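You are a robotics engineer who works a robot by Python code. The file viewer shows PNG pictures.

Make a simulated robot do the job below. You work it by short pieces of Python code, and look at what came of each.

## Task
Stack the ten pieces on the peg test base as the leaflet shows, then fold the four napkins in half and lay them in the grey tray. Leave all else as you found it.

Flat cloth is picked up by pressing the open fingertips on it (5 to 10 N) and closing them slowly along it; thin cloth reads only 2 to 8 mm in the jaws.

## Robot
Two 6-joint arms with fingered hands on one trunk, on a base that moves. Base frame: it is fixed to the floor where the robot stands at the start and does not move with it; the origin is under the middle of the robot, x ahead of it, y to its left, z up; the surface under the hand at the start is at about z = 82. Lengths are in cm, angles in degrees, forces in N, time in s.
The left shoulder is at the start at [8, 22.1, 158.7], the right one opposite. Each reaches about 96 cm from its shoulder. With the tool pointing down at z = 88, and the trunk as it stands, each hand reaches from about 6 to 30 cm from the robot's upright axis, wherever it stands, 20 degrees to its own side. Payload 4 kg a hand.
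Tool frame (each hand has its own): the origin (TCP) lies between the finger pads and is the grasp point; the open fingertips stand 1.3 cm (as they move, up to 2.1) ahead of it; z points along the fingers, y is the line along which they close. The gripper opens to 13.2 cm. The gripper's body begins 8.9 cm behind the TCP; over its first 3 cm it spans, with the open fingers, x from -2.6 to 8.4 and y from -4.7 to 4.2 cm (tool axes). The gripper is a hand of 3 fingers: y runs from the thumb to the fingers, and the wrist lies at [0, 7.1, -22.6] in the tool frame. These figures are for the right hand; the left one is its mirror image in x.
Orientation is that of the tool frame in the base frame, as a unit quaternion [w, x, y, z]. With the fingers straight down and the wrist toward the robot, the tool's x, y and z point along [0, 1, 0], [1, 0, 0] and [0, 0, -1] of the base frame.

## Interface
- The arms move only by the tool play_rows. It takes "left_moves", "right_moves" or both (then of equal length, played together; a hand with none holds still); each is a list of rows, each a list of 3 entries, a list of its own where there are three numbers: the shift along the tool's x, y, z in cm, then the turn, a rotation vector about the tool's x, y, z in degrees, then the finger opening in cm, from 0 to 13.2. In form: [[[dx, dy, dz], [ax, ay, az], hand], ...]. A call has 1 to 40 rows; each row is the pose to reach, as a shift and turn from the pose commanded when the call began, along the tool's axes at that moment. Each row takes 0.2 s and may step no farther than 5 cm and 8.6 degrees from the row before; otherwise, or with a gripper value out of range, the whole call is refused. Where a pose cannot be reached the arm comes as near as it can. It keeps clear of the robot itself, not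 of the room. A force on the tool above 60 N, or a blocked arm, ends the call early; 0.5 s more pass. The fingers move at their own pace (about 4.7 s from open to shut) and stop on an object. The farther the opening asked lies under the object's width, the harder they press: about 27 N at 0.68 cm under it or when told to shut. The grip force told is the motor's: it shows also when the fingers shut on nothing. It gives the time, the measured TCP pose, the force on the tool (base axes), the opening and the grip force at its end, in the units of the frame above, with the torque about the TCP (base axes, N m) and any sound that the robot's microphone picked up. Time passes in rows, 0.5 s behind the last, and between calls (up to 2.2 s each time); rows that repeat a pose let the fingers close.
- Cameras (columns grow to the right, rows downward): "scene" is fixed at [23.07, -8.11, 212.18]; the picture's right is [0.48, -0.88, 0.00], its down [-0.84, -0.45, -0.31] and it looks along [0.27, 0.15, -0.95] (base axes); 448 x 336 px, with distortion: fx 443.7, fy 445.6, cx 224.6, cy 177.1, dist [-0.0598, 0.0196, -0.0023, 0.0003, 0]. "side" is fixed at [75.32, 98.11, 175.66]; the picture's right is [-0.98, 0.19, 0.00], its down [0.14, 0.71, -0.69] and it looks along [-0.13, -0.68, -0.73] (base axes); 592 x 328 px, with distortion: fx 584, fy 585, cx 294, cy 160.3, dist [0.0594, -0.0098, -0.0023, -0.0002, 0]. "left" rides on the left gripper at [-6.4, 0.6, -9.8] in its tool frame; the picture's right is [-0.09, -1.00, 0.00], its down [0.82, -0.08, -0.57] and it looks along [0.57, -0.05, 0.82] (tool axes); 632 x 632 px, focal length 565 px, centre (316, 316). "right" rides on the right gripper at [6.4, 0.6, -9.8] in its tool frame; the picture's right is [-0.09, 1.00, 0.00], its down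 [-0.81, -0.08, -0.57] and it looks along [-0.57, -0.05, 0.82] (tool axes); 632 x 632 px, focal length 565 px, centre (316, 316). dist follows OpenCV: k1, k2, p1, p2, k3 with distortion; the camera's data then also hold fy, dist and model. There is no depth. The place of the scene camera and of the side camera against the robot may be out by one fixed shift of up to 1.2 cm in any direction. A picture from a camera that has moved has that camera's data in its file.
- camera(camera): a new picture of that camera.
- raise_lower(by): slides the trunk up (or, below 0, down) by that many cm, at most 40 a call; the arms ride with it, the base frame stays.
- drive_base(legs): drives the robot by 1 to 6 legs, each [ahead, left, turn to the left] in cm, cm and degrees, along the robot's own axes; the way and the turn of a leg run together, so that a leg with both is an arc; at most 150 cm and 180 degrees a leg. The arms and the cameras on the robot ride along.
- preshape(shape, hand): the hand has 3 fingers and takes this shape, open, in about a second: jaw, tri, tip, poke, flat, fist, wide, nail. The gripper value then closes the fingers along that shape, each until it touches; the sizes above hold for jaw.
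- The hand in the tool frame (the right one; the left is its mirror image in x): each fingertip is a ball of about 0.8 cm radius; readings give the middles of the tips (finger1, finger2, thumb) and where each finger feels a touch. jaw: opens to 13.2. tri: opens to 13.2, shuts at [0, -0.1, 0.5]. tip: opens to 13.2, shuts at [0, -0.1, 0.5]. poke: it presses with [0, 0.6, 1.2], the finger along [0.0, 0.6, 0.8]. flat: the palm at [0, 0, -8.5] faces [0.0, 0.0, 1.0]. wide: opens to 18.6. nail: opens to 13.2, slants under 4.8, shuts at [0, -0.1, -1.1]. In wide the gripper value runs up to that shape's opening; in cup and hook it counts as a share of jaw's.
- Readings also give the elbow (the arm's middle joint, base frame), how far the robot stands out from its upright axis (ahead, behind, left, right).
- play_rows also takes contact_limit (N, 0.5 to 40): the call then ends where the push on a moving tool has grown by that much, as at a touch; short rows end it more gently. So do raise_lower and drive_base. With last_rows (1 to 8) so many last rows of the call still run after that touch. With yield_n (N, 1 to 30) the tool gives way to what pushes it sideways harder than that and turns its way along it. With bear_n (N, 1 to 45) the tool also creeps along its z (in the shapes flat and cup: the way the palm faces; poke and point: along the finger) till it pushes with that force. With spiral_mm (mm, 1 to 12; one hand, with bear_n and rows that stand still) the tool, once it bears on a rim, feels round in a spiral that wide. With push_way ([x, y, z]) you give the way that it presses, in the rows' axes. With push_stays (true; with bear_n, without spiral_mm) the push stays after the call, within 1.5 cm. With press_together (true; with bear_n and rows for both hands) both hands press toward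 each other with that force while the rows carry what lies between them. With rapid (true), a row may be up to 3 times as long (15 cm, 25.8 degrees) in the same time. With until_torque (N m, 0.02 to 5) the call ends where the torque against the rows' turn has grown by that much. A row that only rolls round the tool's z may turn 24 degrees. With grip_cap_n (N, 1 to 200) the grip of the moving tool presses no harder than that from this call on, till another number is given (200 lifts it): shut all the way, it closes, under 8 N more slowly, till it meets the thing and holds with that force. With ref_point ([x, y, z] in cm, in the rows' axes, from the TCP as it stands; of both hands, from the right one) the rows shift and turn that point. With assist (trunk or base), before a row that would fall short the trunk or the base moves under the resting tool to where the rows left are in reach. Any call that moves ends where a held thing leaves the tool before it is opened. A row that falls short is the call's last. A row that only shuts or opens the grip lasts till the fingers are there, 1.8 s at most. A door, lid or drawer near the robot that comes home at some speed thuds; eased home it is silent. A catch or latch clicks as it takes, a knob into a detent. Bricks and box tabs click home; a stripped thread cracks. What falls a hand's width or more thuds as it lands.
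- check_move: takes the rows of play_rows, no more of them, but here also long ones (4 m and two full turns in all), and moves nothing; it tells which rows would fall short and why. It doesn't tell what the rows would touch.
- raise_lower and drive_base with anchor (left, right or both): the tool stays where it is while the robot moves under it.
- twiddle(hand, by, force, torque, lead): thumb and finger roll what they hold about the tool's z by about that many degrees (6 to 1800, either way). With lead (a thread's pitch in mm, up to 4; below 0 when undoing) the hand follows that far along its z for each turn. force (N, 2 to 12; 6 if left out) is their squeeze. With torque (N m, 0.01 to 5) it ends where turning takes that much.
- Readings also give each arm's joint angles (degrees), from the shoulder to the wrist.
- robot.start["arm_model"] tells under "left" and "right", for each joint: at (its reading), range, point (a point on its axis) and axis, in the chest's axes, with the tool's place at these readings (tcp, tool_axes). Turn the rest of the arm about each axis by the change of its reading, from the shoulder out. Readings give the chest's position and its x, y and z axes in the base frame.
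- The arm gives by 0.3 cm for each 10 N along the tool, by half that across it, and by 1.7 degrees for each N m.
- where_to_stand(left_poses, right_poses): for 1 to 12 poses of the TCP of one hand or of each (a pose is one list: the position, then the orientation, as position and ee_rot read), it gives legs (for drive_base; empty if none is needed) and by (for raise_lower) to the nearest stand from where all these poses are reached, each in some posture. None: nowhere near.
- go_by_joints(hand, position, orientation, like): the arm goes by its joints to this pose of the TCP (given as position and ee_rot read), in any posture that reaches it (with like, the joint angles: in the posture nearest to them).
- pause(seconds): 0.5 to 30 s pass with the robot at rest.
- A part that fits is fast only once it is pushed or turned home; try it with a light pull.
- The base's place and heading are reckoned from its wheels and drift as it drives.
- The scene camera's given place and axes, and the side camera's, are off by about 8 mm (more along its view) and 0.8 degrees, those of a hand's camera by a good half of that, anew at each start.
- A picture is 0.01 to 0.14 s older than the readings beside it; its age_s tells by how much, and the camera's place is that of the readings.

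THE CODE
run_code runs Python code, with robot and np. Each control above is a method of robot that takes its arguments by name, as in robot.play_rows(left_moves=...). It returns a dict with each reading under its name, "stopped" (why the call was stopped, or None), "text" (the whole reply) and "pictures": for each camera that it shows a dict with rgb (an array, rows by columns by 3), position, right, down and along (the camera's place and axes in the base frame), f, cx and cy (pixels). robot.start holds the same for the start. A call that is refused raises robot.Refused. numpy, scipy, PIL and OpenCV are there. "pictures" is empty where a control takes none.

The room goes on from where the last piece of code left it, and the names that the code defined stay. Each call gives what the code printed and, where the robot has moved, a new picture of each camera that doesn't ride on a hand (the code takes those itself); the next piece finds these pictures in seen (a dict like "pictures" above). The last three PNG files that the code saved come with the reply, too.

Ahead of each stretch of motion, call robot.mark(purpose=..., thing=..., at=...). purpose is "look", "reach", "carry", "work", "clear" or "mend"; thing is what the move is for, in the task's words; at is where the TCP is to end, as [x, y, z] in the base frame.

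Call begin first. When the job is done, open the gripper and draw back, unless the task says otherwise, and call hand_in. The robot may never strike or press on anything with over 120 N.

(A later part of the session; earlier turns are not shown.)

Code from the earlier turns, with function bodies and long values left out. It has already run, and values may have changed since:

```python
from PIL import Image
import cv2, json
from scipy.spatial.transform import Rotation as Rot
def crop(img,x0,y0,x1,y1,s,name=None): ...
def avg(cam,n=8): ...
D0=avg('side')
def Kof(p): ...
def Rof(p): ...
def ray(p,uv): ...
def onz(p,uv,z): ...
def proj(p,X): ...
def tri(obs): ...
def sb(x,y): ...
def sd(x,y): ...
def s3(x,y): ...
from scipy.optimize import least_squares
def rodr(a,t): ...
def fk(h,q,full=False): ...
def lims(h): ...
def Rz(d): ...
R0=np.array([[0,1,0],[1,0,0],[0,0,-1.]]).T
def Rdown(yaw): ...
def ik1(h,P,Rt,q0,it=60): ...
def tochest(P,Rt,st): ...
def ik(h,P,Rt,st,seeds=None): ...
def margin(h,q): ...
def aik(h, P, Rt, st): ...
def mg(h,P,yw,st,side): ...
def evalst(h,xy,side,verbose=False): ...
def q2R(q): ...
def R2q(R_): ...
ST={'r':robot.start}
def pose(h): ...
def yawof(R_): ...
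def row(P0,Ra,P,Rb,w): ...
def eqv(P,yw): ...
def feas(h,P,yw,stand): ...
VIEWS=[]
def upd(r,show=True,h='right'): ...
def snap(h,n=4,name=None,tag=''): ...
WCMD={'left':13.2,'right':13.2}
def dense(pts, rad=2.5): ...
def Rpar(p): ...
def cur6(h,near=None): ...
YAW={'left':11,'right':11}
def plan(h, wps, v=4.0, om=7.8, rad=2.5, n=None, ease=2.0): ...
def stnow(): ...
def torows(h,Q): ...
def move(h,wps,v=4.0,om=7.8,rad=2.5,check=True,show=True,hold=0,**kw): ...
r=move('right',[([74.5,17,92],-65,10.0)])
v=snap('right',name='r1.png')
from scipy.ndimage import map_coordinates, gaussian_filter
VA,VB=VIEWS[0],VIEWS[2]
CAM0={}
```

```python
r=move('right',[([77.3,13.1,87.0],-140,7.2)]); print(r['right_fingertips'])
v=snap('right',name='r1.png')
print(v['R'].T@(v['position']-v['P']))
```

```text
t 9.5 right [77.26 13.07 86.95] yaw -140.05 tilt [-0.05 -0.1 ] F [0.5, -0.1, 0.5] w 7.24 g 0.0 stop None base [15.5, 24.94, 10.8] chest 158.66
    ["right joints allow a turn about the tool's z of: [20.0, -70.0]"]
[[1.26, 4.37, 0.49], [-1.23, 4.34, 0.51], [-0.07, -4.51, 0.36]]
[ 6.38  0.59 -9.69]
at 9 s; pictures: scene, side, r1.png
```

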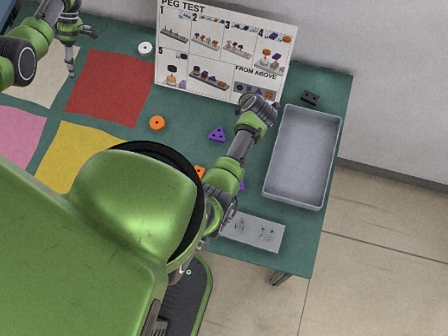

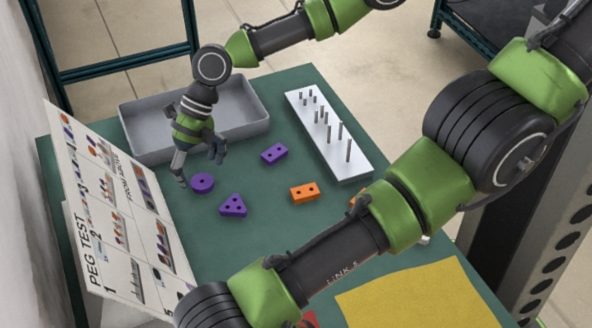

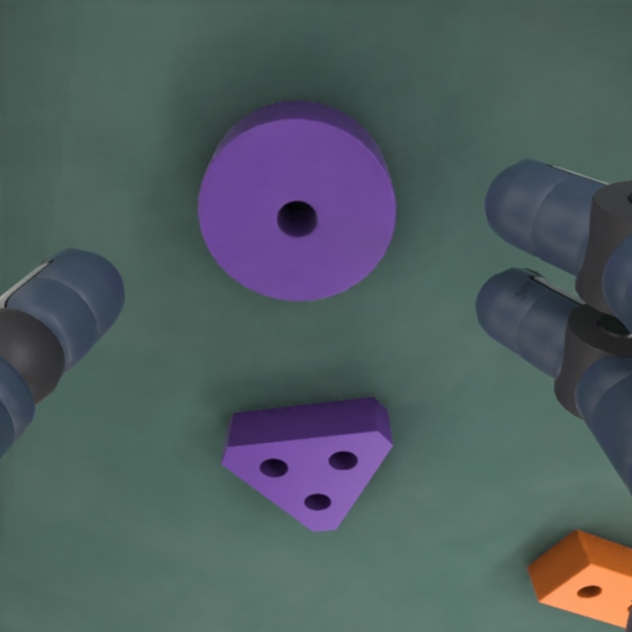

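```python
lib='''
PAR={};PRI={}
def setp(k,v,s=None):
    PAR[k]=float(v)
    if s is not None: PRI[k]=(float(v),s)
def poly(V,step=0.2,trim=0.15):
    X=[];T=[]
    for a,b,n in V:
        a=np.array(a);b=np.array(b);L=np.linalg.norm(b-a);t=np.linspace(trim/L,1-trim/L,n)
        X.append(a+np.outer(t,b-a));T.append(np.tile((b-a)/L,(n,1)))
    return np.vstack(X),np.vstack(T)
def circ(c,r,n):
    a=np.arange(n)*2*np.pi/n;return np.array(c)+r*np.c_[np.cos(a),np.sin(a)],np.c_[-np.sin(a),np.cos(a)]
def holes(kind,p=None):
    p=p or PAR
    if kind=='disc': return np.zeros((1,2))
    if kind=='rect': return np.array([[1,0],[-1,0]])*p['rect.h']
    if kind=='tri': a=np.radians([0,120,240]);return p['tri.h']*np.c_[np.cos(a),np.sin(a)]
    if kind=='sq': return np.array([[1,1],[-1,1],[-1,-1],[1,-1]])*p['sq.h']
def outline(kind,p):
    if kind=='disc': return circ([0,0],p['disc.r'],72)
    if kind in('rect','sq'):
        a,b=(p['rect.a'],p['rect.b']) if kind=='rect' else (p['sq.a'],p['sq.a'])
        V=[(a,-b),(a,b),(-a,b),(-a,-b)];return poly([(V[i],V[(i+1)%4],[14,22][i%2] if kind=='rect' else 18) for i in range(4)])
    ri,rc=p['tri.ri'],p['tri.rc'];w=(2*ri-rc)/np.sqrt(3);V=[]
    for a in np.radians([0,120,240]):
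        M=np.array([[np.cos(a),-np.sin(a)],[np.sin(a),np.cos(a)]]);V+=[M@[rc,-w],M@[rc,w]]
    return poly([(V[i],V[(i+1)%6],[4,20][i%2]) for i in range(6)])
def shape(kind,p):
    X,T=outline(kind,p);n=len(X)
    Hs=[circ(c,p['hole'],24) for c in holes(kind,p)]
    X2=np.vstack([X,X]+[a for a,b in Hs]);T2=np.vstack([T,T]+[b for a,b in Hs])
    g=np.r_[np.zeros(n),np.ones(n),2*np.ones(24*len(Hs))]
    return np.c_[X2,-p['H']*(g==1)],np.c_[T2,np.zeros(len(T2))],g
def rv(v):
    v=np.radians(v);t=np.sqrt(v@v)
    return np.eye(3) if t<1e-12 else rodr(v,t)
def camof(i,p=None,pv=True):
    p=p or PAR;v=VIEWS[i];h=v['h'];Rc=Rof(v).T;o=np.array(v['position'],float)
    g=lambda s:np.array([p.get(s+a,0.) for a in 'xyz'])
    o=o+Rc@g(h+'.t');Rc=Rc@rv(g(h+'.r'))
    if pv:
        E=rv(g('v%d.r'%i));o=v['P']+E@(o-v['P'])+g('v%d.t'%i);Rc=E@Rc
    return o,Rc,v['f']*(1+p.get(h+'.f',0.))
def calv(i,pv=True):
    o,Rc,f=camof(i,pv=pv);v=dict(VIEWS[i]);v.update(position=o,right=Rc[:,0],down=Rc[:,1],along=Rc[:,2],f=f);return v
def toolof(i,p=None,pv=True):
    # tool pose from the told camera pose (finer than the quaternion)
    p=p or PAR;v=VIEWS[i];Rt=Rof(v).T@CAMR[v['h']].T;P=v['P']
    if pv:
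        g=lambda s:np.array([p.get(s+a,0.) for a in 'xyz']);return P+g('v%d.t'%i),rv(g('v%d.r'%i))@Rt
    return P,Rt
def pj(cam,X):
    o,Rc,f=cam;Y=(X-o)@Rc;return Y[:,:2]/Y[:,2:]*f+PP
class Piece:
    def __init__(s,name,kind,x,y,th,z='zt',lvl=1):
        s.name=name;s.kind=kind;s.z=z;s.lvl=lvl;setp(name+'.x',x);setp(name+'.y',y);setp(name+'.th',th,1e-3 if kind=='disc' else None)
        s.keys=[name+'.x',name+'.y']+([] if kind=='disc' else [name+'.th'])
    def frame(s,p,i): return np.array([p[s.name+'.x'],p[s.name+'.y'],p[s.z]+s.lvl*p['H']]),rv(np.array([0,0,p[s.name+'.th']]))
    def pts(s,p,i,cam):
        X,T,g=shape(s.kind,p);c,M=s.frame(p,i);return X@M.T+c,T@M.T,g
    def vis(s,p,i,cam):
        X,T,g=s.pts(p,i,cam);c,M=s.frame(p,i);N=np.cross(T,M[:,2]);d=cam[0]-X;fc=(N*d).sum(1)/np.linalg.norm(d,axis=1)
        sep=fc*p['H']*cam[2]/np.linalg.norm(d,axis=1)
        return (g==2)|((g==0)&((sep<0.3)|(sep>6)))|((g==1)&(sep>6))
class Held(Piece):
    # pose of the top face in the tool frame
    def __init__(s,name,kind,c,th,tilt=(0,0)):
        s.name=name;s.kind=kind
        for k,a in zip(['x','y','z','th'],[*c,th]): setp(name+'.'+k,a)
        setp(name+'.a',tilt[0],5);setp(name+'.b',tilt[1],5)
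        s.keys=[name+'.'+k for k in ['x','y','z','a','b']+([] if kind=='disc' else ['th'])]
    def local(s,p=None):
        p=p or PAR;n=s.name
        return np.array([p[n+'.x'],p[n+'.y'],p[n+'.z']]),rv(np.array([p[n+'.a'],p[n+'.b'],0]))@R0.T@rv(np.array([0,0,p[n+'.th']]))
    def frame(s,p,i):
        P,Rt=toolof(i,p);c,M=s.local(p);return P+Rt@c,Rt@M
def edges(i,ob,k=6,thr=2.0,mask=None):
    v=VIEWS[i];cam=camof(i)
    if 'sm' not in v: v['sm']=gaussian_filter(v['rgb'].astype(np.float32),(0.6,0.6,0))
    X,T,g=ob.pts(PAR,i,cam);u=pj(cam,X);t=pj(cam,X+0.01*T)-u;t/=np.linalg.norm(t,axis=1,keepdims=True);n=np.c_[t[:,1],-t[:,0]]
    ok=ob.vis(PAR,i,cam)&(u>k+2).all(1)&(u<629-k).all(1)&(((X-cam[0])@cam[1])[:,2]>2)
    ok&=~fingermask(i,u)
    if mask is not None: ok&=mask(u,X,g)
    s=np.arange(-k-1,k+1.01,0.25);prof=0
    for o in(-1,0,1):
        q=u[:,None,:]+s[None,:,None]*n[:,None,:]+o*t[:,None,:]
        prof=prof+np.stack([map_coordinates(v['sm'][...,c],[q[...,1],q[...,0]],order=1,mode='nearest') for c in range(3)],-1)/3
    G=np.linalg.norm(prof[:,4:]-prof[:,:-4],axis=2);s2=s[2:-2]
    j=np.argmax(G*np.exp(-0.5*(s2/(k*0.9))**2),1);off=np.zeros(len(u));st=np.zeros(len(u))
    for m in np.where(ok)[0]:
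        a=j[m]
        while 0<a<len(s2)-1 and max(G[m,a-1],G[m,a+1])>G[m,a]: a+=1 if G[m,a+1]>G[m,a-1] else -1
        if a<2 or a>len(s2)-3: ok[m]=False;continue
        sl=slice(max(a-6,0),a+7);w=np.clip(G[m,sl]-0.6*G[m,a],0,None);off[m]=(w*s2[sl]).sum()/max(w.sum(),1e-9);st[m]=G[m,a]
    ok&=st>thr;idx=np.where(ok)[0]
    return dict(i=i,ob=ob,idx=idx,m=(u+off[:,None]*n)[idx],n=n[idx],w=np.clip(st[idx]/12,0.3,1)*np.where(g[idx]==1,0.5,1))
def fingermask(i,u):
    v=VIEWS[i];cam=camof(i);P,Rt=toolof(i);out=np.zeros(len(u),bool)
    for tp in v['tips']:
        tp=np.array(tp);sg=np.sign(tp[1])
        for dz,dy,r in((0,0,.9),(.7,.2,.95),(1.4,.4,1.0),(2.2,.7,1.15),(3,1.0,1.3),(4,1.2,1.3),(5,1.3,1.3)):
            X=P+Rt@(tp+[0,sg*dy,-dz]);z=((X-cam[0])@cam[1])[2];out|=np.linalg.norm(u-pj(cam,X[None]),axis=1)<r*cam[2]/z*1.05
    return out
def resid(p,M):
    cams={};out=[]
    for e in M:
        if e['i'] not in cams: cams[e['i']]=camof(e['i'],p)
        c=cams[e['i']];X=e['ob'].pts(p,e['i'],c)[0][e['idx']]
        out.append(((pj(c,X)-e['m'])*e['n']).sum(1)*e['w'])
    return out
def solve(M,keys,its=4,sig=0.6):
    keys=list(dict.fromkeys(keys));x=np.array([PAR.get(k,0.) for k in keys])
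    class Tr(dict):
        def __getitem__(s,k): s.used.add(k);return dict.__getitem__(s,k)
        def get(s,k,d=None): s.used.add(k);return dict.get(s,k,d)
    dep=[]
    for e in M: t=Tr(PAR);t.used=set();resid(t,[e]);dep.append(t.used)
    for it in range(its):
        PAR.update(zip(keys,x));r0=resid(PAR,M);A=np.eye(len(x))*1e-6;b=np.zeros(len(x))
        for e,r,d in zip(M,r0,dep):
            if not len(r): continue
            js=[j for j,k in enumerate(keys) if k in d];J=np.zeros((len(r),len(js)))
            for a,j in enumerate(js):
                PAR[keys[j]]=x[j]+1e-4;J[:,a]=(resid(PAR,[e])[0]-r)/1e-4;PAR[keys[j]]=x[j]
            w=1/(1+(r/max(sig,1.5*np.median(np.abs(r))))**2)/0.6**2
            A[np.ix_(js,js)]+=J.T@(J*w[:,None]);b[js]+=J.T@(w*r)
        for j,k in enumerate(keys):
            if k in PRI: A[j,j]+=1/PRI[k][1]**2;b[j]+=(x[j]-PRI[k][0])/PRI[k][1]**2
        x=x-np.linalg.solve(A,b)
    PAR.update(zip(keys,x));return dict(zip(keys,np.sqrt(np.diag(np.linalg.inv(A)))))
def vkeys(i,st=0.04,sr=0.06):
    ks=[]
    for a in 'xyz':
        for b,s in(('t',st),('r',sr)):
            k='v%d.%s%s'%(i,b,a);ks.append(k);PAR.setdefault(k,0.);PRI[k]=(0.,s)
    return ks
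def ckeys(h): return [h+'.'+b+a for b in 'tr' for a in 'xyz']
def fit(pairs,keys,ks=(10,5,3),verbose=True):
    for k in ks:
        M=[edges(i,o,k,mask=MASK.get((i,o.name))) for i,o in pairs];sd_=solve(M,keys)
    if verbose: print('  '.join('%d/%s:%d,%.2f'%(e['i'],e['ob'].name,len(r),np.median(np.abs(r)) if len(r) else 0) for e,r in zip(M,resid(PAR,M))))
    return M,sd_
def draw(i,obs,name,box=(0,0,632,632),s=2,M=None):
    x0,y0,x1,y1=box;im=np.array(crop(VIEWS[i]['rgb'],x0,y0,x1,y1,s));cam=camof(i)
    for o in obs:
        X,T,g=o.pts(PAR,i,cam);ok=o.vis(PAR,i,cam)&(((X-cam[0])@cam[1])[:,2]>2)
        for u in pj(cam,X[ok]):
            if np.abs(u).max()<2000: cv2.circle(im,tuple(int(round(a)) for a in (u-[x0,y0]+.5)*s-.5),1,(255,255,0),-1)
    for e in M or []:
        if e['i']==i:
            for u in e['m']: cv2.circle(im,tuple(int(round(a)) for a in (u-[x0,y0]+.5)*s-.5),1,(255,0,0),-1)
    if name: Image.fromarray(im).save(name)
    return im
def show(keys,sd_=None): print('  '.join('%s=%.3f'%(k,PAR[k])+('(%.3f)'%sd_[k] if sd_ and k in sd_ else '') for k in keys))
'''
exec(lib)
PP=np.array([315.5,315.5]);MASK={}
def orth(M): u,s,vt=np.linalg.svd(M);return u@vt
CAMR={'right':orth(sum(VIEWS[i]['R'].T@Rof(VIEWS[i]).T for i in (0,2,3))),'left':orth(CAM0['left'][1])}
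for h in('left','right'):
    for a in 'xyz': setp(h+'.t'+a,0,0.3);setp(h+'.r'+a,0,0.35)
for k,val in {'disc.r':2.6,'rect.a':3.0,'rect.b':1.7,'rect.h':1.5,'tri.h':1.5,'tri.ri':2.0,'tri.rc':3.2,'sq.a':2.6,'sq.h':1.3,'hole':0.5,'H':1.7}.items(): setp(k,val,0.3)
setp('zt',80.6,2)
DIM=['disc.r','rect.a','rect.b','rect.h','tri.h','tri.ri','tri.rc','hole','H']
# coarse start from hand-read hole centres
pts={'d':[(0,[405,242]),(2,[456,98]),(3,[297,218])],'t1':[(2,[163,143]),(3,[343,460])],'t2':[(2,[130,198]),(3,[317,501])],'t3':[(0,[244,32]),(2,[201,206]),(3,[273,467])],
'p1':[(0,[7,311]),(2,[388,456])],'o1':[(2,[118,451]),(3,[589,591])]}
ck=ckeys('right')
def f(x):
    PAR.update(zip(ck,x[:6]));r=[x[:3]/0.3,x[3:6]/0.35]
    for j,(k,ob) in enumerate(pts.items()):
        X=np.r_[x[7+2*j:9+2*j],x[6]]
        for i,uv in ob: r.append(pj(camof(i),X[None])[0]-uv)
    return np.concatenate(r)
x0=np.r_[np.zeros(6),82.3,np.concatenate([onz(VIEWS[o[0][0]],o[0][1],82.3)[:2] for o in pts.values()])]
s_=least_squares(f,x0);print(s_.x[:7],s_.fun.round(1));f(s_.x);Q=dict(zip(pts,s_.x[7:].reshape(-1,2)));z=s_.x[6]
setp('zt',z-1.7,2)
def mk(name,kind,i,uvs,z=None):
    X=onz(calv(i),np.array(uvs,float).reshape(-1,2),PAR['zt']+PAR['H'] if z is None else z)[:,:2];c=X.mean(0);d=X[0]-c
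    th=0 if kind=='disc' else np.degrees(np.arctan2(d[1],d[0]))-(45 if kind=='sq' else 0)
    OB[name]=Piece(name,kind,*c,th);return OB[name]
OB={}
mk('pdisc','disc',3,[297,218]);mk('ptri','tri',2,[[163,143],[130,198],[201,206]]);mk('prect','rect',2,[[388,456],[396,493]]);mk('orect','rect',2,[[118,451],[117,488]])
PAIRS=[(i,OB[n]) for i,ns in {0:['pdisc','ptri','prect'],2:['pdisc','ptri','prect','orect'],3:['pdisc','ptri','orect']}.items() for n in ns]
def allkeys(pairs,cam=True,dims=True):
    ks=['zt']+(DIM if dims else [])
    for i,o in pairs: ks+=o.keys+vkeys(i)+(ckeys(VIEWS[i]['h']) if cam else [])
    return list(dict.fromkeys(ks))
M,sd_=fit(PAIRS,allkeys(PAIRS),ks=(5,4,3))
show(ck+['zt']+DIM,sd_);show(sum([o.keys for o in OB.values()],[]),sd_)
for i in (0,2,3): show(vkeys(i))
draw(2,OB.values(),'a.png',M=M);_=draw(3,OB.values(),'b.png',M=M)
```

```text
[ 0.83  0.64  0.44 -0.75 -0.62  0.49 84.94] [  2.8   2.1   1.5  -2.2  -1.8   1.4 -10.2   3.5  -1.   -1.3  -5.8  -1.5  13.5  34.1 -37.2   7.4   0.4   1.1  -1.2   0.1  11.8  -7.4 -10.3 -23.9  41.2  -7.3
  -3.4   2.5  -0.   -5.9  -0.   -2.4   1.4   1.4]
0/pdisc:54,0.57  0/ptri:20,0.05  0/prect:53,0.12  2/pdisc:46,0.32  2/ptri:153,0.09  2/prect:134,0.08  2/orect:112,0.07  3/pdisc:36,0.45  3/ptri:152,0.08  3/orect:88,0.07
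right.tx=0.533(0.054)  right.ty=0.632(0.179)  right.tz=0.434(0.246)  right.rx=-0.203(0.069)  right.ry=-0.090(0.196)  right.rz=-0.000(0.274)  zt=83.085(0.330)  disc.r=2.567(0.022)  rect.a=2.699(0.023)  rect.b=1.540(0.013)  rect.h=1.355(0.012)  tri.h=1.304(0.011)  tri.ri=1.842(0.015)  tri.rc=3.234(0.033)  hole=0.456(0.004)  H=1.498(0.015)
pdisc.x=77.156(0.037)  pdisc.y=13.157(0.034)  ptri.x=71.682(0.050)  ptri.y=20.618(0.061)  ptri.th=13.402(0.342)  prect.x=61.205(0.117)  prect.y=7.983(0.097)  prect.th=31.941(0.359)  orect.x=57.228(0.147)  orect.y=19.948(0.114)  orect.th=7.599(0.364)
v0.tx=0.011  v0.rx=-0.022  v0.ty=0.028  v0.ry=0.009  v0.tz=0.118  v0.rz=-0.020
v2.tx=-0.037  v2.rx=0.030  v2.ty=-0.038  v2.ry=-0.045  v2.tz=-0.127  v2.rz=0.022
v3.tx=0.026  v3.rx=0.016  v3.ty=0.009  v3.ry=0.034  v3.tz=0.009  v3.rz=-0.007
at 9 s; pictures: a.png, b.png
```

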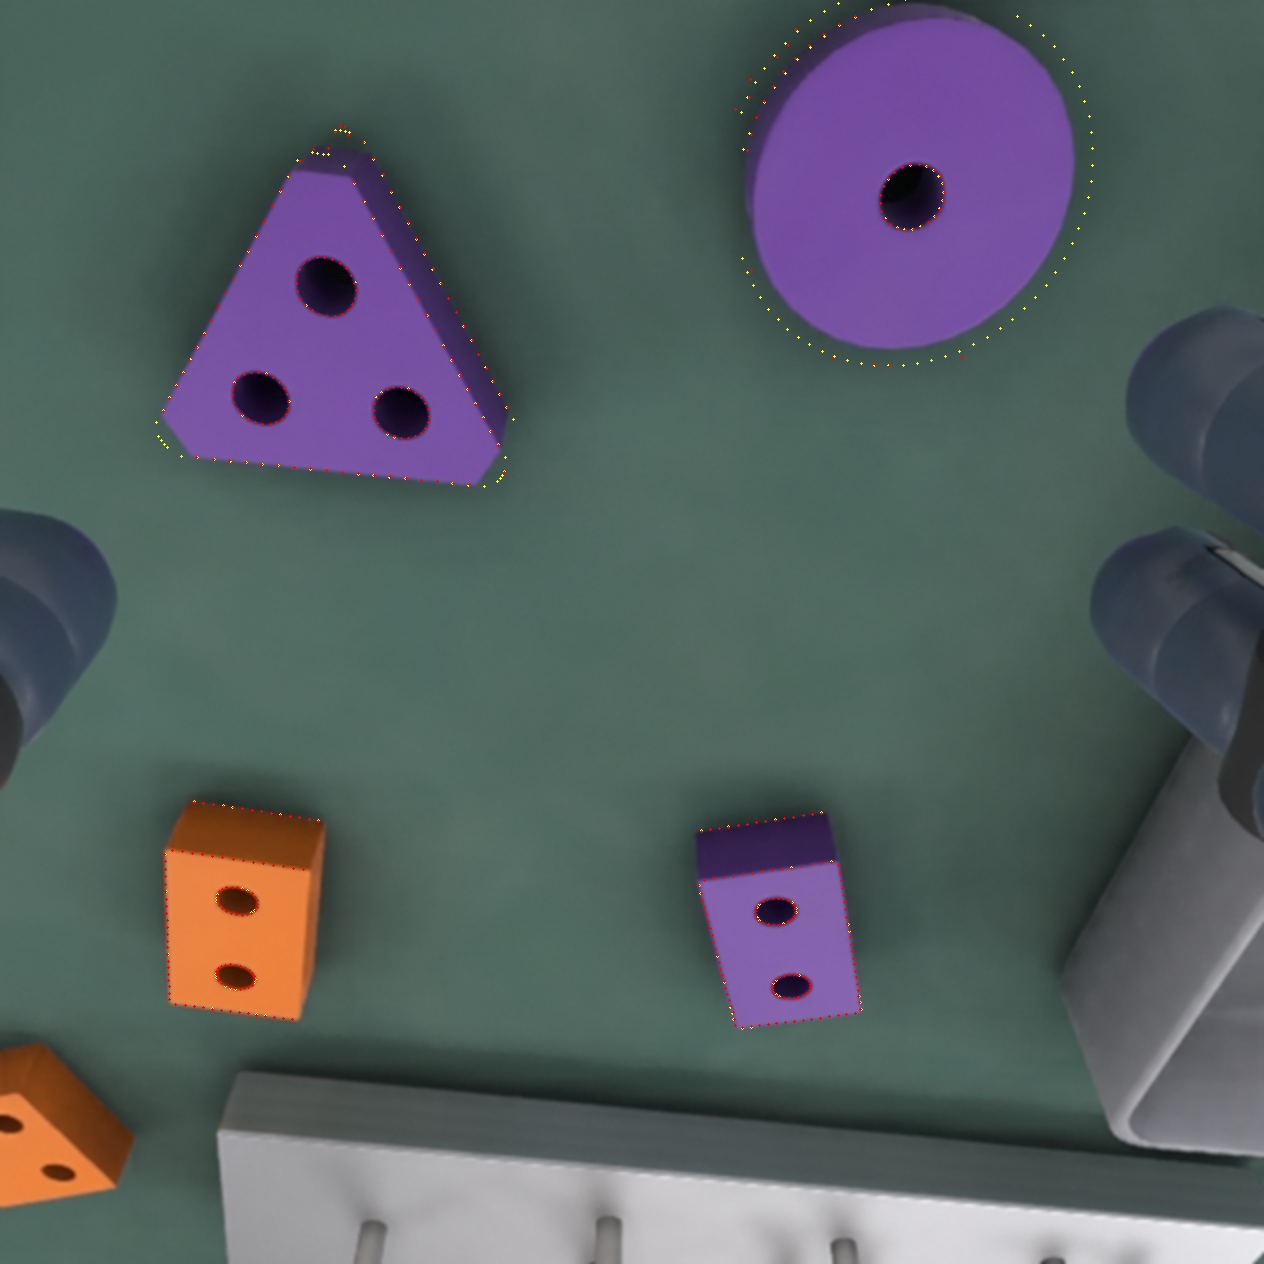

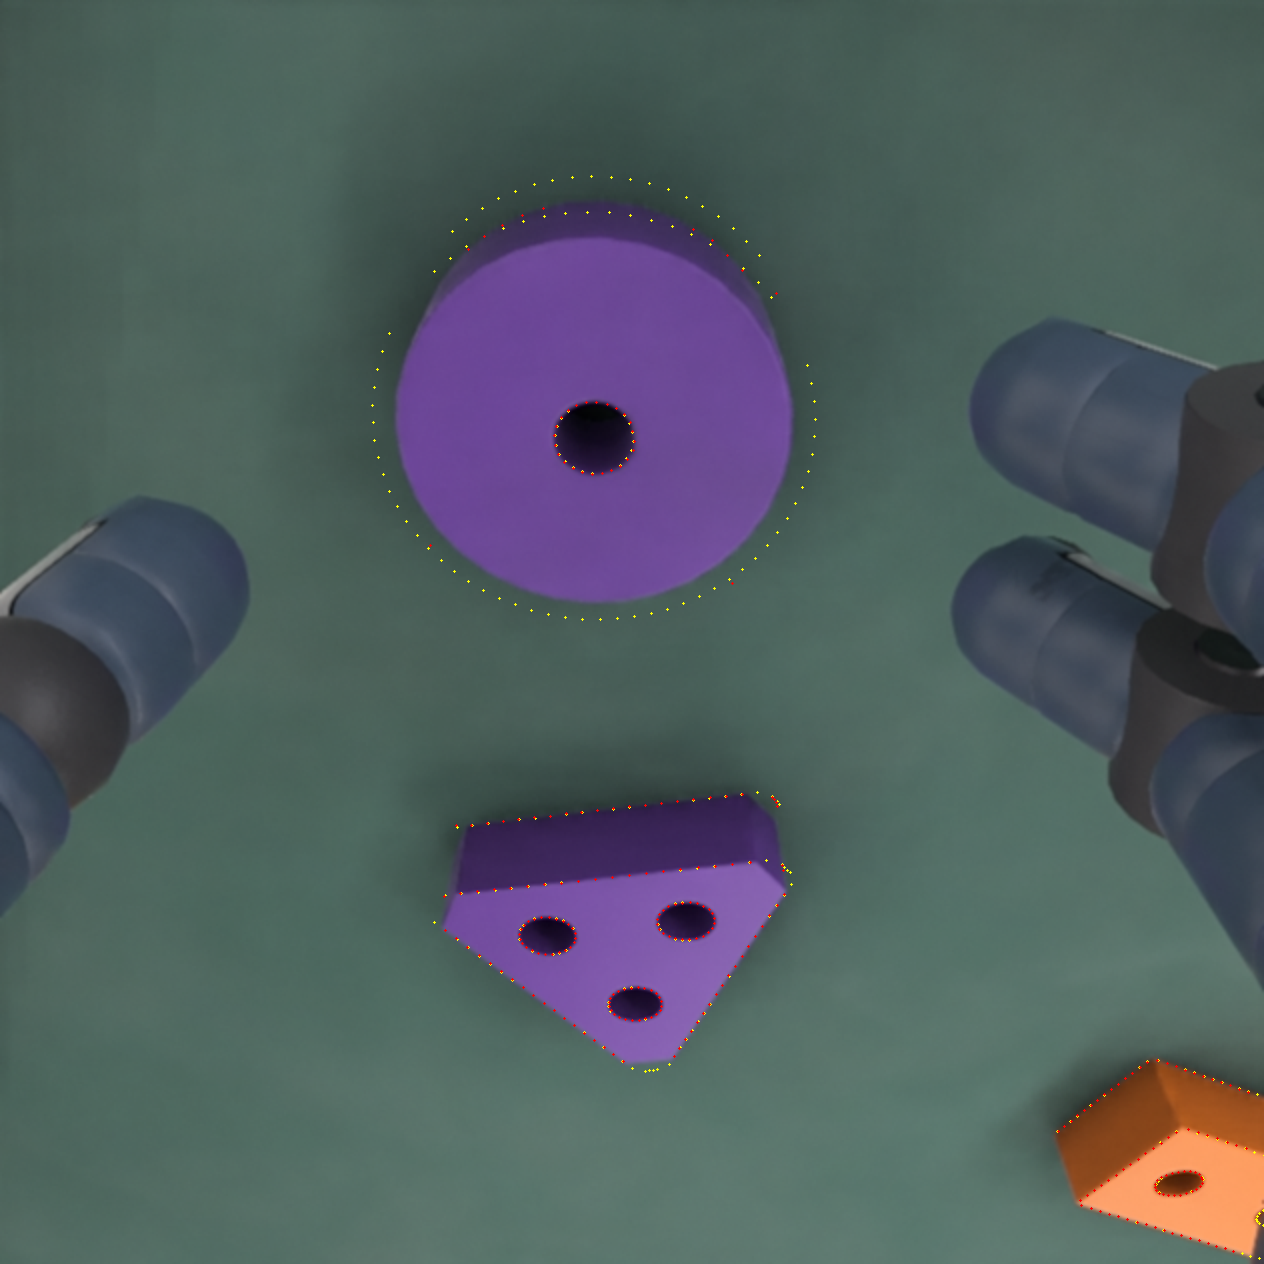

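```python
for k in list(PAR):
    if k[0]=='v' and k[1].isdigit(): PAR[k]=0.
pts={'d':[(0,[405,242]),(2,[456,98]),(3,[297,218])],'t1':[(2,[163,143]),(3,[273,467])],'t2':[(2,[130,198]),(3,[317,501])],'t3':[(0,[244,32]),(2,[201,206]),(3,[343,460])],
'p1':[(0,[7,311]),(2,[388,456])],'o1':[(2,[118,451]),(3,[589,591])]}
s_=least_squares(f,x0);print(s_.x[:7],s_.fun.round(1));f(s_.x);z=s_.x[6]
for k,val in {'disc.r':2.55,'rect.a':3.0,'rect.b':1.7,'rect.h':1.5,'tri.h':1.45,'tri.ri':2.03,'tri.rc':3.2,'hole':0.5,'H':1.65}.items(): setp(k,val,0.3)
setp('zt',z-1.65,2)
mk('pdisc','disc',3,[297,218]);mk('ptri','tri',2,[[163,143],[130,198],[201,206]]);mk('prect','rect',2,[[388,456],[396,493]]);mk('orect','rect',2,[[118,451],[117,488]])
PAIRS=[(i,OB[n]) for i,ns in {0:['pdisc','ptri','prect'],2:['pdisc','ptri','prect','orect'],3:['pdisc','ptri','orect']}.items() for n in ns]
M,sd_=fit(PAIRS,allkeys(PAIRS),ks=(6,4,3,3))
show(ck+['zt']+DIM,sd_);show(sum([o.keys for o in OB.values()],[]),sd_)
for i in (0,2,3): show(vkeys(i))
_=draw(3,OB.values(),'b.png',M=M)
im=np.array(Image.open('b.png'));P,Rt=toolof(3);cam=camof(3)
for tp in VIEWS[3]['tips']:
    X=P+Rt@tp;u=pj(cam,X[None])[0];zz=((X-cam[0])@cam[1])[2];cv2.circle(im,tuple((u*2+.5).round().astype(int).tolist()),int(2*0.8*565/zz),(0,255,255),1)
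Image.fromarray(im).save('b.png')
```

```text
[ 0.32  0.43  0.3  -0.02  0.02 -0.16 83.95] [ 1.1  1.4  1.  -0.1  0.  -0.5  0.6  0.1 -0.2  0.1  0.2  0.  -0.1 -0.2  0.3 -0.1  0.1  0.3 -0.3 -0.   0.2  0.  -0.4  0.4 -0.  -0.4 -0.4  0.5 -0.2 -0.9  0.2
 -0.3  0.1  0.4]
0/pdisc:113,0.09  0/ptri:53,0.12  0/prect:51,0.10  2/pdisc:98,0.15  2/ptri:168,0.08  2/prect:134,0.06  2/orect:112,0.10  3/pdisc:109,0.15  3/ptri:164,0.08  3/orect:87,0.06
right.tx=0.356(0.055)  right.ty=0.420(0.179)  right.tz=0.300(0.246)  right.rx=-0.144(0.053)  right.ry=-0.021(0.195)  right.rz=-0.086(0.274)  zt=82.472(0.330)  disc.r=2.395(0.019)  rect.a=2.801(0.023)  rect.b=1.599(0.013)  rect.h=1.408(0.013)  tri.h=1.356(0.011)  tri.ri=1.916(0.015)  tri.rc=3.081(0.025)  hole=0.473(0.004)  H=1.557(0.015)
pdisc.x=77.291(0.037)  pdisc.y=13.233(0.034)  ptri.x=71.581(0.051)  ptri.y=20.976(0.061)  ptri.th=13.500(0.342)  prect.x=60.710(0.119)  prect.y=7.827(0.100)  prect.th=32.077(0.359)  orect.x=56.562(0.149)  orect.y=20.255(0.117)  orect.th=7.647(0.364)
v0.tx=0.004  v0.rx=-0.015  v0.ty=-0.002  v0.ry=0.042  v0.tz=0.011  v0.rz=0.013
v2.tx=-0.000  v2.rx=0.008  v2.ty=-0.002  v2.ry=0.002  v2.tz=0.011  v2.rz=0.002
v3.tx=-0.004  v3.rx=-0.034  v3.ty=0.004  v3.ry=0.033  v3.tz=-0.022  v3.rz=-0.015
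at 9 s; pictures: b.png
```

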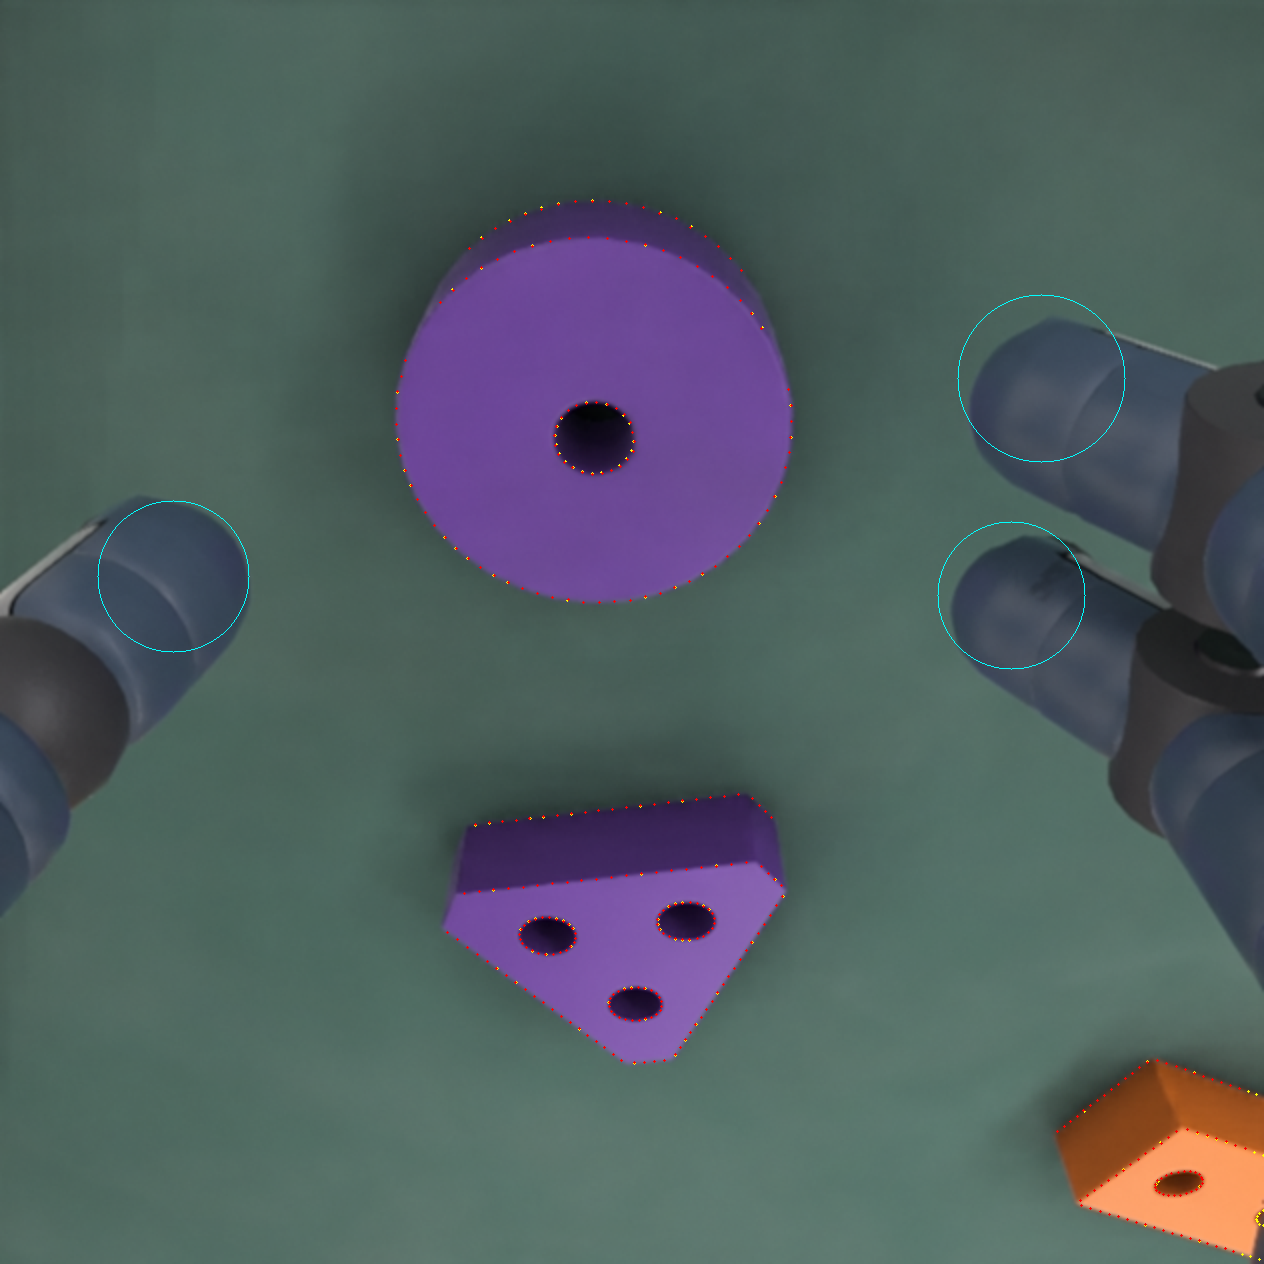

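```python
def playQ(h,Q,show=True,**kw):
    Q=np.array(Q,float);rows=torows(h,Q);r=robot.play_rows(**{h+'_moves':rows},**kw);WCMD[h]=rows[-1][2];YAW[h]=Q[-1][3];upd(r,show,h);YAW[h]=cur6(h)[3];return r
c=[PAR['pdisc.x'],PAR['pdisc.y']]
zs=[86.5,86,85.5,85,84.6,84.3,84.1]+list(np.arange(84.0,83.05,-0.1))
r=playQ('right',[[*c,z,-140,0,0,6.0] for z in zs],contact_limit=3)
print(r['text'])
v=snap('right',name='r1.png')
```

```text
t 13.1 right [77.43 13.22 83.47] yaw -140.05 tilt [0.15 0.06] F [0.1, -0.3, 0.8] w 6.01 g 0.1 stop stopped in row 16 (right hand): the force on the tool changed by as much as was asked; the commanded pose now lies on the row's line, as far along as the tool got base [15.5, 24.94, 10.8] chest 158.66
    ["right joints allow a turn about the tool's z of: [20.0, -50.0]", "stopped in row 16 (right hand): the force on the tool changed by as much as was asked; the commanded pose now lies on the row's line, as far along as the tool got"]
t: 13.1
left_position: [69.77, 66.63, 98.61]
left_ee_rot: [-0.002, 0.637, 0.77, -0.001]
left_contact_force: [0.3, 0.0, 0.1]
left_moment: [-0.01, 0.04, 0.0]
left_width: 13.18
left_grasp_force: 0.0
left_shape: jaw
left_fingertips: [[-1.28, 7.42, 0.53], [1.18, 7.41, 0.49], [-0.01, -7.53, 0.46]]
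left_joint angles: [8.1, 42.0, 0.0, 34.0, -5.8, -115.6, -8.6]
left_elbow: [45.8, 57.5, 133.4]
right_position: [77.43, 13.22, 83.47]
right_ee_rot: [-0.001, 0.906, -0.423, 0.001]
right_contact_force: [0.1, -0.3, 0.8]
right_moment: [0.03, 0.04, 0.03]
right_width: 6.01
right_grasp_force: 0.1
right_shape: jaw
right_fingertips: [[1.21, 3.79, 0.51], [-1.18, 3.71, 0.57], [0.02, -3.85, 0.35]]
right_joint angles: [6.1, 16.9, 0.0, 48.4, 38.4, -36.9, 119.2]
right_elbow: [42.1, 6.2, 123.9]
right joints allow a turn about the tool's z of: [20.0, -50.0]
trunk travel left (down, up): [-83.9, 0.1]
robot x, y, heading: [15.5, 24.94, 10.8]
stands out: [74.0, 29.0, 35.0, 33.0]
chest position: [16.2, 25.36, 158.66]
chest axes: [[0.9824, 0.1866, -0.0035], [-0.1866, 0.9824, 0.0], [0.0034, 0.0007, 1.0]]
stopped in row 16 (right hand): the force on the tool changed by as much as was asked; the commanded pose now lies on the row's line, as far along as the tool got
at 13 s; pictures: scene, side, r1.png
```

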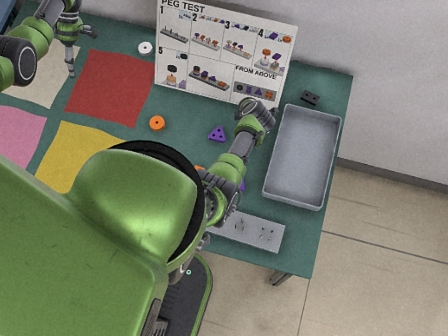

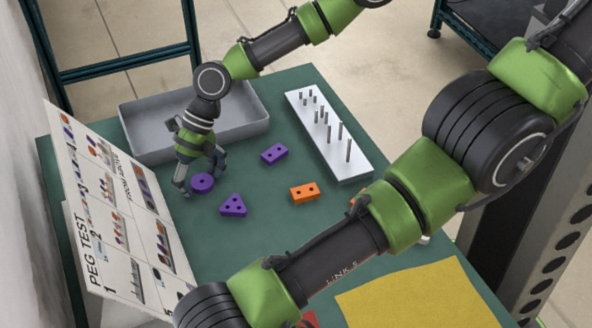

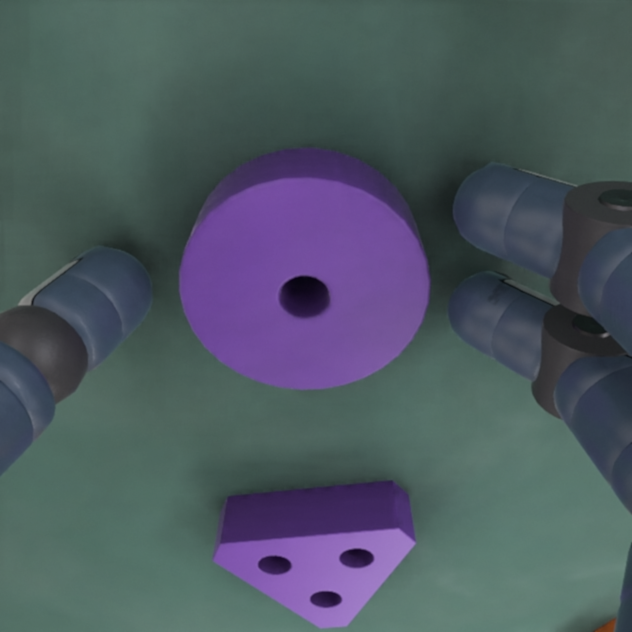

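```python
PAIRS+=[(4,OB['pdisc']),(4,OB['ptri'])]
PRI['zt']=(82.1,0.02)
M,sd_=fit(PAIRS,allkeys(PAIRS),ks=(8,5,3,3))
show(ck+['zt']+DIM,sd_);show(sum([o.keys for o in OB.values()],[]),sd_)
for i in (0,2,3,4): show(vkeys(i))
c=[PAR['pdisc.x'],PAR['pdisc.y']]
r=playQ('right',[[*c,83.62,-140,0,0,5.4]]+[[*c,83.62,-140,0,0,3.7]]*3,grip_cap_n=15)
print(r['right_fingertips'])
v=snap('right',name='r1.png')
```

```text
0/pdisc:113,0.09  0/ptri:53,0.15  0/prect:51,0.11  2/pdisc:98,0.15  2/ptri:168,0.08  2/prect:134,0.06  2/orect:112,0.11  3/pdisc:109,0.14  3/ptri:164,0.08  3/orect:86,0.09  4/pdisc:116,0.19  4/ptri:167,0.15
right.tx=0.347(0.053)  right.ty=0.217(0.032)  right.tz=0.604(0.091)  right.rx=-0.101(0.044)  right.ry=-0.012(0.194)  right.rz=-0.084(0.273)  zt=82.102(0.020)  disc.r=2.394(0.012)  rect.a=2.797(0.015)  rect.b=1.597(0.009)  rect.h=1.406(0.009)  tri.h=1.355(0.007)  tri.ri=1.914(0.009)  tri.rc=3.077(0.015)  hole=0.474(0.003)  H=1.563(0.010)
pdisc.x=77.286(0.028)  pdisc.y=13.241(0.030)  ptri.x=71.576(0.047)  ptri.y=20.980(0.044)  ptri.th=13.516(0.338)  prect.x=60.716(0.080)  prect.y=7.836(0.090)  prect.th=32.105(0.357)  orect.x=56.566(0.097)  orect.y=20.255(0.111)  orect.th=7.662(0.363)
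v0.tx=0.006  v0.rx=-0.023  v0.ty=0.000  v0.ry=0.037  v0.tz=0.015  v0.rz=0.022
v2.tx=-0.005  v2.rx=0.009  v2.ty=-0.004  v2.ry=0.027  v2.tz=0.012  v2.rz=0.013
v3.tx=-0.014  v3.rx=-0.007  v3.ty=0.008  v3.ry=0.043  v3.tz=-0.017  v3.rz=-0.007
v4.tx=0.014  v4.rx=-0.056  v4.ty=-0.005  v4.ry=-0.022  v4.tz=-0.016  v4.rz=-0.028
t 14.6 right [77.19 13.24 83.65] yaw -140.05 tilt [0.3  0.11] F [0.8, -0.5, -0.3] w 4.28 g 15.1 stop None base [15.5, 24.94, 10.8] chest 158.66
    ['left_mean force: [0.35, 0.22, -0.06]', 'right_mean force: [0.65, -0.46, 0.13]', 'right_touch: [[0.9, 2.41, 0.5], [-0.86, 2.39, 0.46], [0.06, -2.18, 0.32]]', "right joints allow a turn about the tool's z of: [20.0, -50.0]"]
[[1.21, 2.95, 0.54], [-1.22, 2.92, 0.51], [-0.01, -2.87, 0.22]]
at 15 s; pictures: scene, side, r1.png
```

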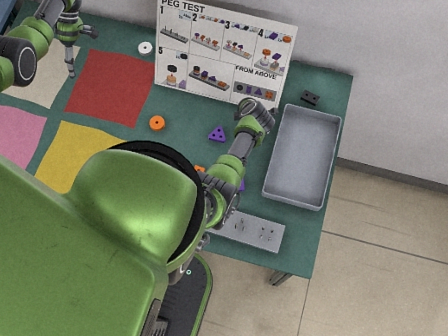

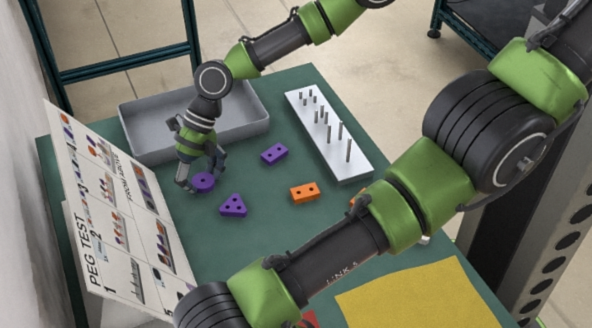

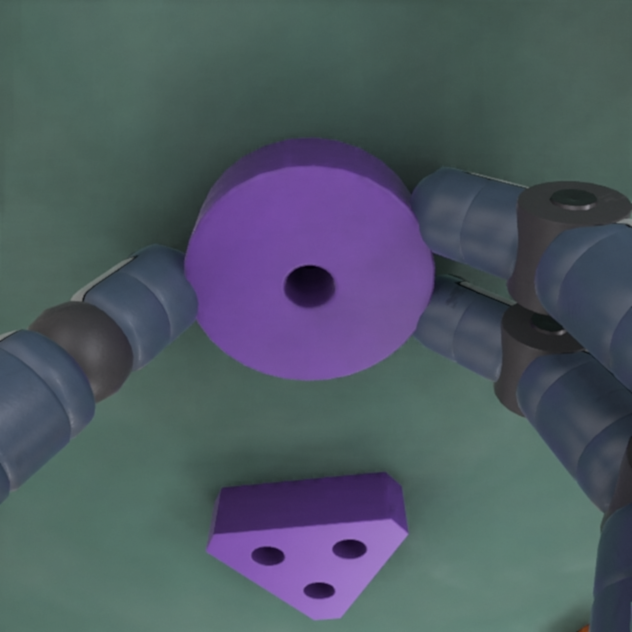

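```python
robot.mark(purpose='carry',thing='purple disc',at=[46.0,14.0,85.4])
r=move('right',[([*c,87.5],-138,3.7),([65.5,11.5,91.0],-92,3.7)])
print(r['right_fingertips'])
v=snap('right',name='r1.png');print(len(VIEWS)-1)
```

```text
t 17.2 right [65.53 11.54 91.09] yaw -91.95 tilt [-0.34  0.12] F [0.9, -0.1, -0.2] w 4.28 g 14.7 stop None base [15.5, 24.94, 10.8] chest 158.66
    ['right_touch: [[1.02, 2.42, 0.51], [-0.84, 2.43, 0.6], [-0.03, -2.2, 0.26]]', "right joints allow a turn about the tool's z of: [70.0, -60.0]"]
[[1.21, 2.95, 0.54], [-1.22, 2.92, 0.51], [-0.01, -2.87, 0.22]]
6
at 17 s; pictures: scene, side, r1.png
```

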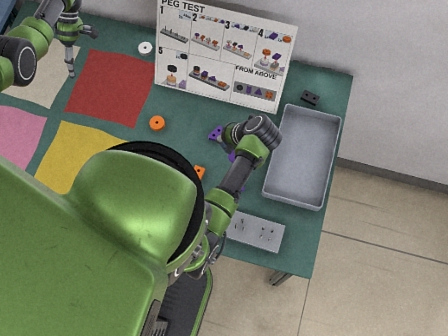

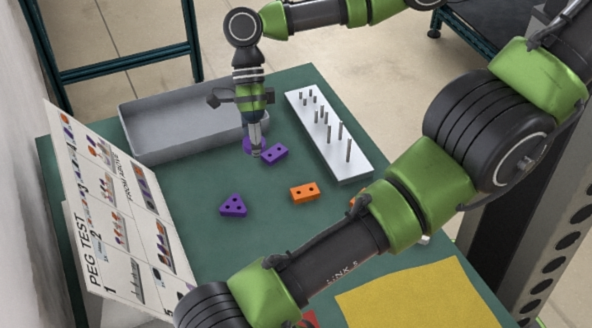

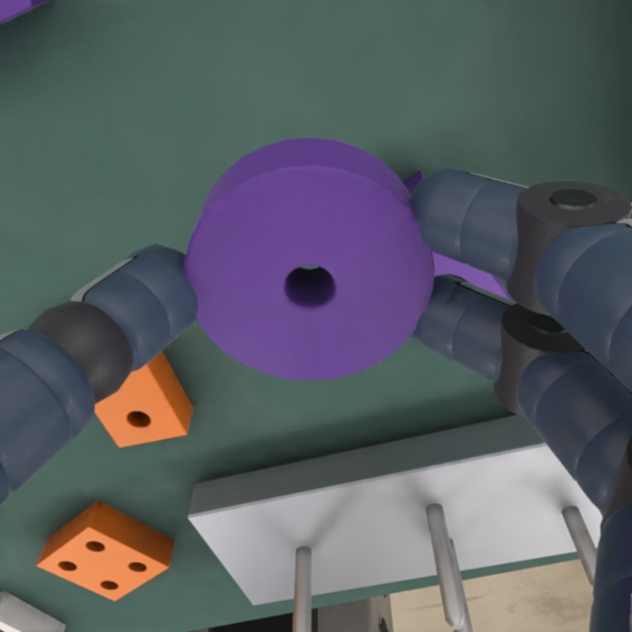

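```python
S1=avg('scene');D1=avg('side')
crop(S1['rgb'],150,0,305,120,8,'leaf.png')
crop(VIEWS[6]['rgb'],170,400,632,632,3,'a.png')
crop(D1['rgb'],270,70,390,200,8,'b.png')
c6=calv(6);c2=calv(2)
print(tri([(c6,[189,516]),(c2,[109,566])]),tri([(c6,[196,483]),(c2,[120,536])]),tri([(c6,[303,552]),(c2,[186,616])]),tri([(c6,[434,510]),(c2,[304,614])]),tri([(c6,[570,512]),(c2,[422,625])]))
print(onz(c6,[[189,516],[254,604],[545,443],[578,558]],83.9))
```

```text
(array([49.03, 19.46, 84.09]), [np.float64(0.051399968488469124), np.float64(0.05139996848848431)]) (array([49.25, 19.38, 82.38]), [np.float64(0.06013695010243461), np.float64(0.06013695010244255)]) (array([45.92, 14.44, 84.43]), [np.float64(0.06319617254971398), np.float64(0.06319617254972038)]) (array([48.52,  7.99, 84.44]), [np.float64(0.06124900628700874), np.float64(0.06124900628700446)]) (array([52.28,  3.02, 86.69]), [np.float64(0.7489007253396265), np.float64(0.7489007253396198)])
[[48.85 19.52 83.9 ]
 [40.46 17.99 83.9 ]
 [51.92  3.16 83.9 ]
 [42.88  0.57 83.9 ]]
at 17 s; pictures: leaf.png, a.png, b.png
```

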